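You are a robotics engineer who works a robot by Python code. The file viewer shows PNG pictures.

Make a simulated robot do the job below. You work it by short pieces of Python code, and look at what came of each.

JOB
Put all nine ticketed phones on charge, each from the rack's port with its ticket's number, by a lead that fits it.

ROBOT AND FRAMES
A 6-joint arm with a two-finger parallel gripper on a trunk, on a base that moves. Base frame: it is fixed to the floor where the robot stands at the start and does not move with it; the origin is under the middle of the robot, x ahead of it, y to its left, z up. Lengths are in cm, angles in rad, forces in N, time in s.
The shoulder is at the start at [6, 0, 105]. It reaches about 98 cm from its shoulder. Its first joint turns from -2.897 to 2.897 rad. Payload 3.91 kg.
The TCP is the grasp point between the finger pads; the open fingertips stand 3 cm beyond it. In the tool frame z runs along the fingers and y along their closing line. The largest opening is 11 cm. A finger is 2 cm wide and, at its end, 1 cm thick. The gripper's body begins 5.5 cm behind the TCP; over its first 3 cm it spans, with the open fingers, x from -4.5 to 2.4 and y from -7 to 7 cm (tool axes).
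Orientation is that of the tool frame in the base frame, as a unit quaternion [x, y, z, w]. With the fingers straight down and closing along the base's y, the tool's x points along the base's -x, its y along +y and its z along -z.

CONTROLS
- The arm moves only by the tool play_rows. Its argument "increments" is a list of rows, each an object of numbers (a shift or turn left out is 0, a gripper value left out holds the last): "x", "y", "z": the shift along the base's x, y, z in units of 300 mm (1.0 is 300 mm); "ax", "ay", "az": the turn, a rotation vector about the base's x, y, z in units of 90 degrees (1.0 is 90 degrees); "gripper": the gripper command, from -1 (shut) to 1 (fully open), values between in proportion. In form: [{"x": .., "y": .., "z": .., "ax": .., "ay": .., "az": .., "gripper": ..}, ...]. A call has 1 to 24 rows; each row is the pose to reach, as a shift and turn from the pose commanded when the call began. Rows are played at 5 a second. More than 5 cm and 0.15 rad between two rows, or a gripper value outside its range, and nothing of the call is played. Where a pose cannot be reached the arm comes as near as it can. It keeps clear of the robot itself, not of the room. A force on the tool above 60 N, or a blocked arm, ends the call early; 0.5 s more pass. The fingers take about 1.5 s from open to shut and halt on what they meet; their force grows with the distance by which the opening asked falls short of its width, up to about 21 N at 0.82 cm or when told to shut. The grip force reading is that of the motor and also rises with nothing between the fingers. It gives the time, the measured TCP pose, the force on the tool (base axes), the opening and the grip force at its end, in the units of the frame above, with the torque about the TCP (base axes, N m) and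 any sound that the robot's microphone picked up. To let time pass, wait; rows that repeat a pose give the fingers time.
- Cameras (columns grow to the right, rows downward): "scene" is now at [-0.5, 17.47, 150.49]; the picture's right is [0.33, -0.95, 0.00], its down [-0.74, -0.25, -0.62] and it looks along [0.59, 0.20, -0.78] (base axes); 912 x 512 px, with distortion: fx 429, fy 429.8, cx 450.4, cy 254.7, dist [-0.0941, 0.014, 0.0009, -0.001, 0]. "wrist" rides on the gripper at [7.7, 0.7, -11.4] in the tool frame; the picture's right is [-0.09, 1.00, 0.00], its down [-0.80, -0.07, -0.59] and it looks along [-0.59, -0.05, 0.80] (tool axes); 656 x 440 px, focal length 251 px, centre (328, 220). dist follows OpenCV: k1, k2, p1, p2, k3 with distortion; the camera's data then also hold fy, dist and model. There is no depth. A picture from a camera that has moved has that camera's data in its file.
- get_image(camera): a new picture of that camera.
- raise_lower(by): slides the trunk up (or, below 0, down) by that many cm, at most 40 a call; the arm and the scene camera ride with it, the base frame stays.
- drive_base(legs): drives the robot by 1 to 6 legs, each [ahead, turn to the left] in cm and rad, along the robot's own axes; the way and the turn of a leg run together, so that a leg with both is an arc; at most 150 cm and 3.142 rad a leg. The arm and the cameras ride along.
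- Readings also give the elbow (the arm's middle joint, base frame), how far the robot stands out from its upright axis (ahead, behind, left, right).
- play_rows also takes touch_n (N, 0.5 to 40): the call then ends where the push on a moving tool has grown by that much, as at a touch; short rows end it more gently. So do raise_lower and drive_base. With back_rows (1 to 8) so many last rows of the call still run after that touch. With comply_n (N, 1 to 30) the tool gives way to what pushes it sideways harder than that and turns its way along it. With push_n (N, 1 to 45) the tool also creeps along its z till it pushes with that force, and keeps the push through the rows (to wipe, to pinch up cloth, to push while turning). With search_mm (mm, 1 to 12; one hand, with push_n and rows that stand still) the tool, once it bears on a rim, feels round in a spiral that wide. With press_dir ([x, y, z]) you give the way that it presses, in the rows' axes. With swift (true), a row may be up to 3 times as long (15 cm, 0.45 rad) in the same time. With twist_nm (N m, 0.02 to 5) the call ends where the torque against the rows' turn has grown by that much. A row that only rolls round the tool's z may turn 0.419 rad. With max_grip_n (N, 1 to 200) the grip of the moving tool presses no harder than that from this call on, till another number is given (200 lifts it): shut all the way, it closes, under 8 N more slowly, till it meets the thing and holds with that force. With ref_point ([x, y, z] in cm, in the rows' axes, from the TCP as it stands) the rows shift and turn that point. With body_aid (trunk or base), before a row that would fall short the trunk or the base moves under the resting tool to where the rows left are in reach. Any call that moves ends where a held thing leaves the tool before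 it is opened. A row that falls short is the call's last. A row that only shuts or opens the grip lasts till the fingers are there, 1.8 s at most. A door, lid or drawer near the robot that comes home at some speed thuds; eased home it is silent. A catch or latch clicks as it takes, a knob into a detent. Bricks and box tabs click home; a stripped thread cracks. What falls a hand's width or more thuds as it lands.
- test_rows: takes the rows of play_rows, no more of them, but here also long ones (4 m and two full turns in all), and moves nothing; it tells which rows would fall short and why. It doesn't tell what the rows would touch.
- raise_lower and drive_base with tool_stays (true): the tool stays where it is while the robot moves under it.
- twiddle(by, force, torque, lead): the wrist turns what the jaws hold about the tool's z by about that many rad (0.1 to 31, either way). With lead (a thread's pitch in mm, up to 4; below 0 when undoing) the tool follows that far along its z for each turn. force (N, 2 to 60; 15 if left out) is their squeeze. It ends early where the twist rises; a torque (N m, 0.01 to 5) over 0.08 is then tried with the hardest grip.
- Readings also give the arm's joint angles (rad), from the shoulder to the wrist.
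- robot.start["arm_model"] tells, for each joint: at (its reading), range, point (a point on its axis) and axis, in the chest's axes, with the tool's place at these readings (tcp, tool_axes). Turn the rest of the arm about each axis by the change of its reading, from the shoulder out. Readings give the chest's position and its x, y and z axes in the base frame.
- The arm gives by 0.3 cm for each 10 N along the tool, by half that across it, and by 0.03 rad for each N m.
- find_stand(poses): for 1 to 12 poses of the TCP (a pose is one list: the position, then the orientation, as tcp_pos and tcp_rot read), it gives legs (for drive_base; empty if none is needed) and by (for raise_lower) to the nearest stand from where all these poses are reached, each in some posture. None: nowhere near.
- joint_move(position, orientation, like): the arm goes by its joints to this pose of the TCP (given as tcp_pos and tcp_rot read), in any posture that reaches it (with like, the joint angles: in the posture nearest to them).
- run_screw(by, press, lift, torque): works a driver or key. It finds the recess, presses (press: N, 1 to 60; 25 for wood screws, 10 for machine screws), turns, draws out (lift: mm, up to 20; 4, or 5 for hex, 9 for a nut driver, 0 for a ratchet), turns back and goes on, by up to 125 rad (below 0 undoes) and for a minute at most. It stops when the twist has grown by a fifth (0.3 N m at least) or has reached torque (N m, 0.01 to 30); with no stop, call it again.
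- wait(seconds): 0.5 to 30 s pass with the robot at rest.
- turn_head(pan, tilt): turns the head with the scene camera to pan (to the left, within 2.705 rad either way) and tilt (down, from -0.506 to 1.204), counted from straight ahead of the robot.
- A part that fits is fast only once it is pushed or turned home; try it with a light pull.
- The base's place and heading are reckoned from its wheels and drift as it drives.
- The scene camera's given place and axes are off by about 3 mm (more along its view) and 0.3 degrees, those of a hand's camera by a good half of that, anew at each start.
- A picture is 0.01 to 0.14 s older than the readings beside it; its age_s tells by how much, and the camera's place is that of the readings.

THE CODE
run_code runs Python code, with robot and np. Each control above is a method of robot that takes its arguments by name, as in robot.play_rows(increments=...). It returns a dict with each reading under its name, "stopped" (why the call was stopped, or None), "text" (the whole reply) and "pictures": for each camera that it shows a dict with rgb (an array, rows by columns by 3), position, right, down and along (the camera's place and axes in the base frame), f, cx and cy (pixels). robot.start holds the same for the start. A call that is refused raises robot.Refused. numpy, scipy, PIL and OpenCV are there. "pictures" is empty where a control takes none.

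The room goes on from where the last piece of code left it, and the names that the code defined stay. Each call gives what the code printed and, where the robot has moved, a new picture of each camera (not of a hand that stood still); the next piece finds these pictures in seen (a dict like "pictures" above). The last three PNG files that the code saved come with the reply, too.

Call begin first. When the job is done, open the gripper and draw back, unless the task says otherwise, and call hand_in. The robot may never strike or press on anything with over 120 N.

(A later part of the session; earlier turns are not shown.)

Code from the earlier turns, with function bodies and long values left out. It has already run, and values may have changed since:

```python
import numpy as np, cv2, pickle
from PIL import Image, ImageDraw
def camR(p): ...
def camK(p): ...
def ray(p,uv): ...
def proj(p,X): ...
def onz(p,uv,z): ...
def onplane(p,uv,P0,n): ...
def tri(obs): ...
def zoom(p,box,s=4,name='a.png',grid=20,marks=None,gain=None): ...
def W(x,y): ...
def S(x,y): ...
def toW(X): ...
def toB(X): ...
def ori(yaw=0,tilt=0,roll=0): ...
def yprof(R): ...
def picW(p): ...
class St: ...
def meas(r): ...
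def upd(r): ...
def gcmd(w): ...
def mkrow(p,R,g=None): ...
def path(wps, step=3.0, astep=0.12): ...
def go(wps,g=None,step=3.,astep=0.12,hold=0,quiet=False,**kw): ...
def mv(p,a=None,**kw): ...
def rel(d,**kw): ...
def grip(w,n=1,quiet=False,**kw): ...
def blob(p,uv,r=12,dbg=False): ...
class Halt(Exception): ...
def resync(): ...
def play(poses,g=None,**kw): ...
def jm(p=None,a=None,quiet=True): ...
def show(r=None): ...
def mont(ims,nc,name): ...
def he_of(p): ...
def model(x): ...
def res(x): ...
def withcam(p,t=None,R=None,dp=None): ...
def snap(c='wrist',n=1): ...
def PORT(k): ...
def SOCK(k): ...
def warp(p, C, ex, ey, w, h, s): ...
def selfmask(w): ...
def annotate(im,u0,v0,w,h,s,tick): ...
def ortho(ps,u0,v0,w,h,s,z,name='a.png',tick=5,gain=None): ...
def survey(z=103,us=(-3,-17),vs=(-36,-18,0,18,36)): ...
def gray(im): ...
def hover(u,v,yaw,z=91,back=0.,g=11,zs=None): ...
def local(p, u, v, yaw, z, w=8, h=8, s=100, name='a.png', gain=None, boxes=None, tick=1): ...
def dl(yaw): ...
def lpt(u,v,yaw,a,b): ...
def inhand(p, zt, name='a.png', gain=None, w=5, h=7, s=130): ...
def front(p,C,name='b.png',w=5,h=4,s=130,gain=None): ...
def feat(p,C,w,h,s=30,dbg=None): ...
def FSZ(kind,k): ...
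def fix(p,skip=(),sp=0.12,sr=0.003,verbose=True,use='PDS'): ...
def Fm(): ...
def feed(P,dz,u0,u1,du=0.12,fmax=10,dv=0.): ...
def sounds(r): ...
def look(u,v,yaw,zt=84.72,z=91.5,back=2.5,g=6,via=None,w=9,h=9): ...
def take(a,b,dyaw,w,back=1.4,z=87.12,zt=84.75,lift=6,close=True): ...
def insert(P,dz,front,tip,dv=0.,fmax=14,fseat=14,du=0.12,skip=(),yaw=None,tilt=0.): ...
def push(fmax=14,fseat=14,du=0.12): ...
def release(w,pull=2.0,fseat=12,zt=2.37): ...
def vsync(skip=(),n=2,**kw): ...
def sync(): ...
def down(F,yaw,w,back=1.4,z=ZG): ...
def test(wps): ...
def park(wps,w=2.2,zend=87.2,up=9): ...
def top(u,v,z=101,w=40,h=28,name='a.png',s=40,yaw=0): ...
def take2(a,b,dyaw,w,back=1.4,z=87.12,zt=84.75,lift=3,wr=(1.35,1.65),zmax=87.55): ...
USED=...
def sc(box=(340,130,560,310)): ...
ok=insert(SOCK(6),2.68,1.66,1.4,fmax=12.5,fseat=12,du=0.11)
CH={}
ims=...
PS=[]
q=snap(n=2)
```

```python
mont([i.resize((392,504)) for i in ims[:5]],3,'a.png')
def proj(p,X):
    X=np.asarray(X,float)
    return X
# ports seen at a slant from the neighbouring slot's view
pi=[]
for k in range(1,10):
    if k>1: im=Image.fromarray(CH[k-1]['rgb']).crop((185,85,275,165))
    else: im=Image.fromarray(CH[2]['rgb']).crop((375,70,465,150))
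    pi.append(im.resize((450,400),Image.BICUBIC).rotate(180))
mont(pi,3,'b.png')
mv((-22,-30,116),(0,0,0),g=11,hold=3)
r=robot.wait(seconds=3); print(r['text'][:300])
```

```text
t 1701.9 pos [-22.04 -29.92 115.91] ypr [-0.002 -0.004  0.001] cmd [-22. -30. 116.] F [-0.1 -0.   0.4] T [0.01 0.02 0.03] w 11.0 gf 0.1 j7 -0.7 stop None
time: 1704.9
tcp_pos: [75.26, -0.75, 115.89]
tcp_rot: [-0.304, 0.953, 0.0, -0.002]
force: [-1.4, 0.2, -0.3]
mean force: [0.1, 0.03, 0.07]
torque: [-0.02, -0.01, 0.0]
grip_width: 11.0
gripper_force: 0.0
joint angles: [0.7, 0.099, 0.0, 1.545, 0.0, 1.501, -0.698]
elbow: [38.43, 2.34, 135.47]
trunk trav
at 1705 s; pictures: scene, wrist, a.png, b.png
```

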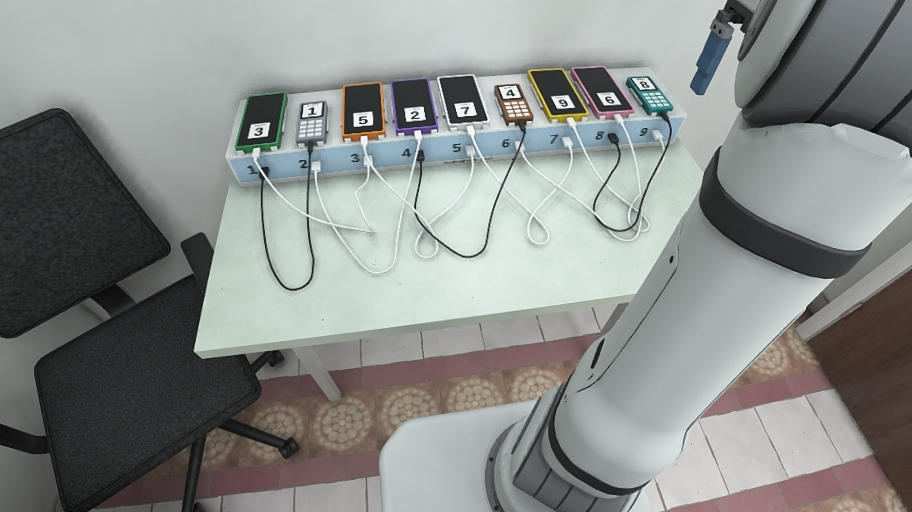

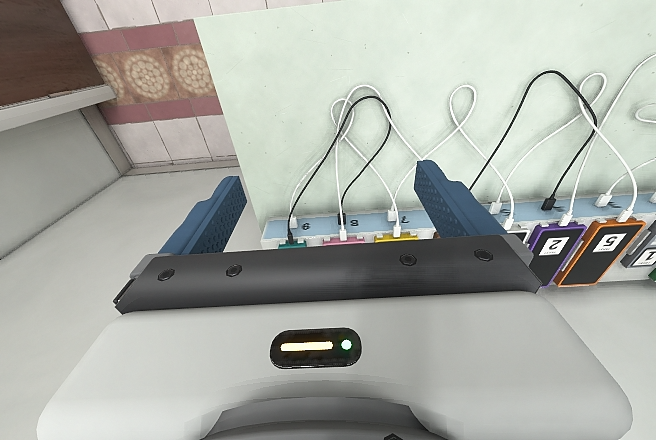

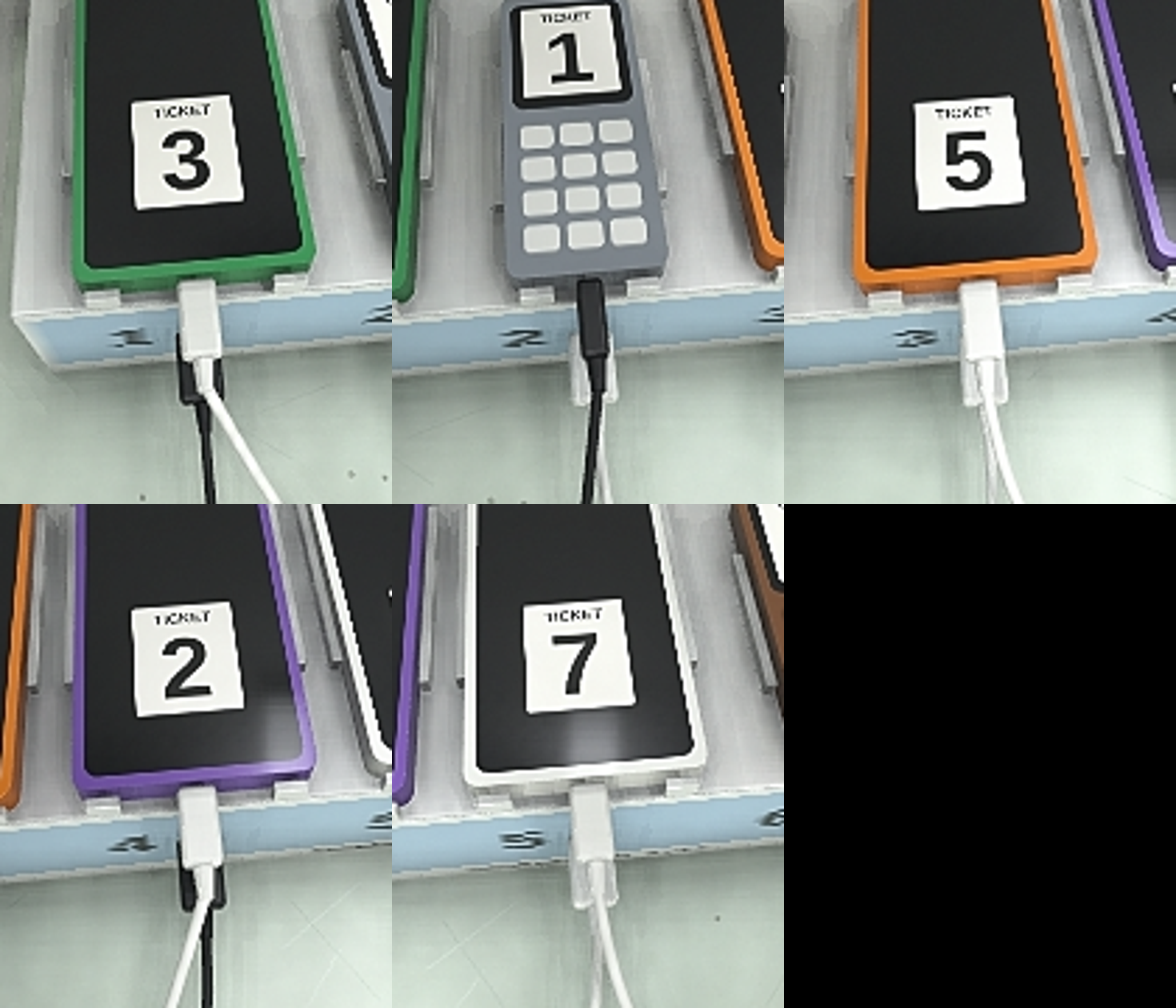

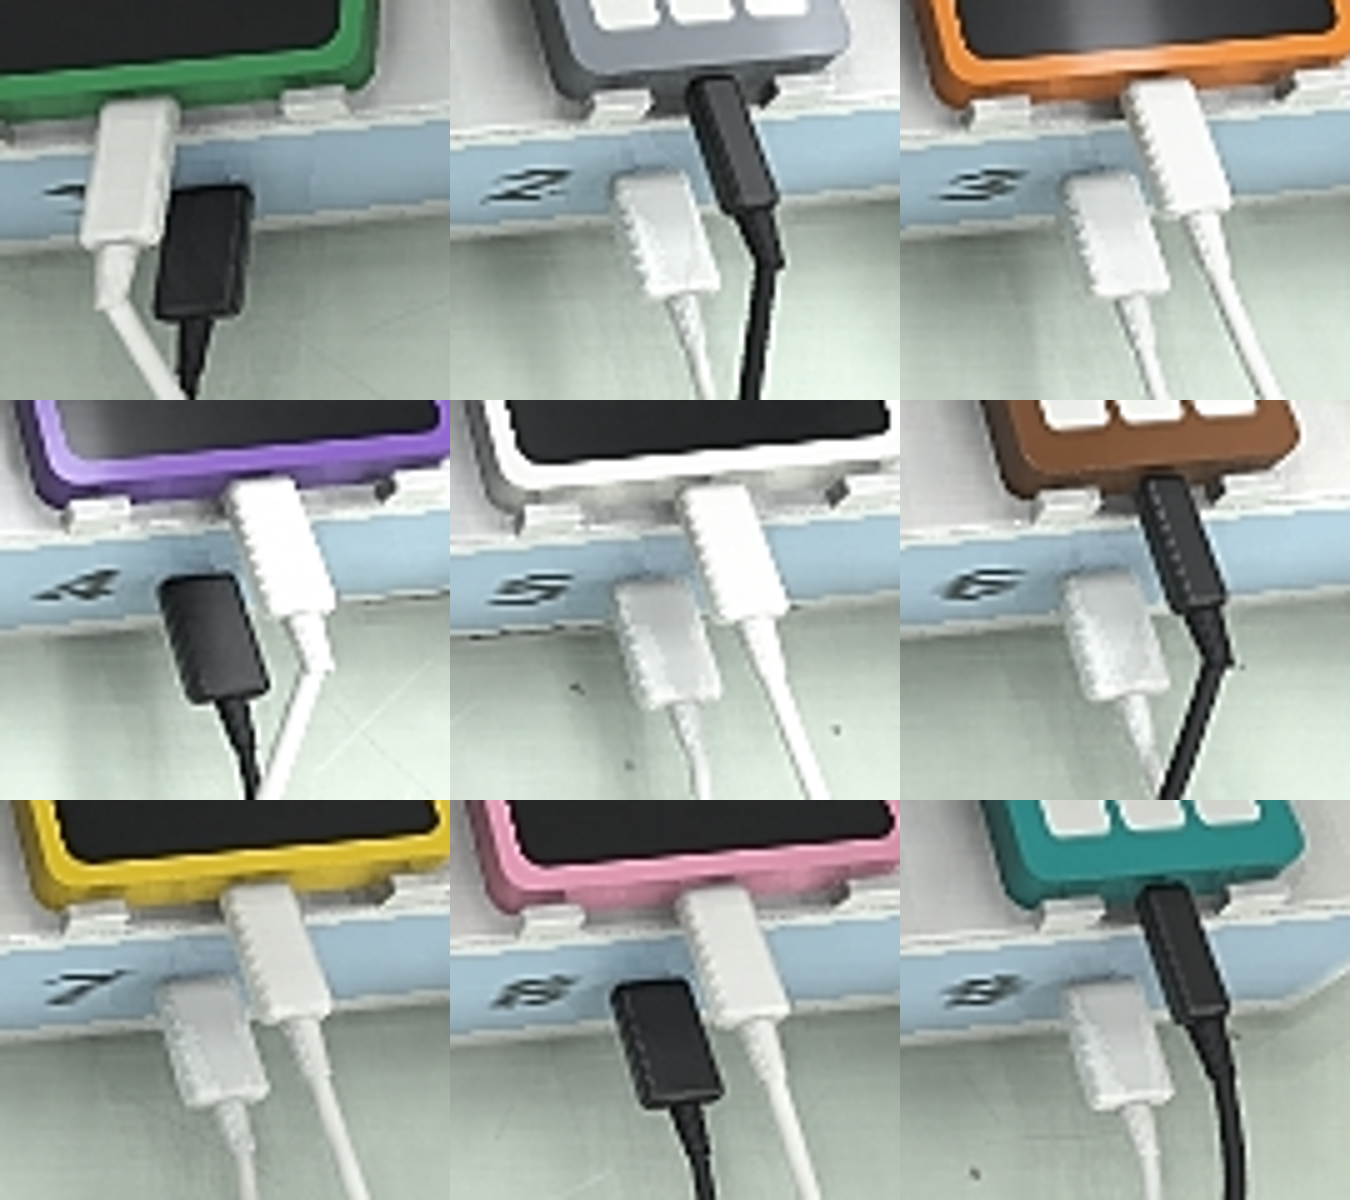

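Request:
hand_in()

```text
Handed in.
```

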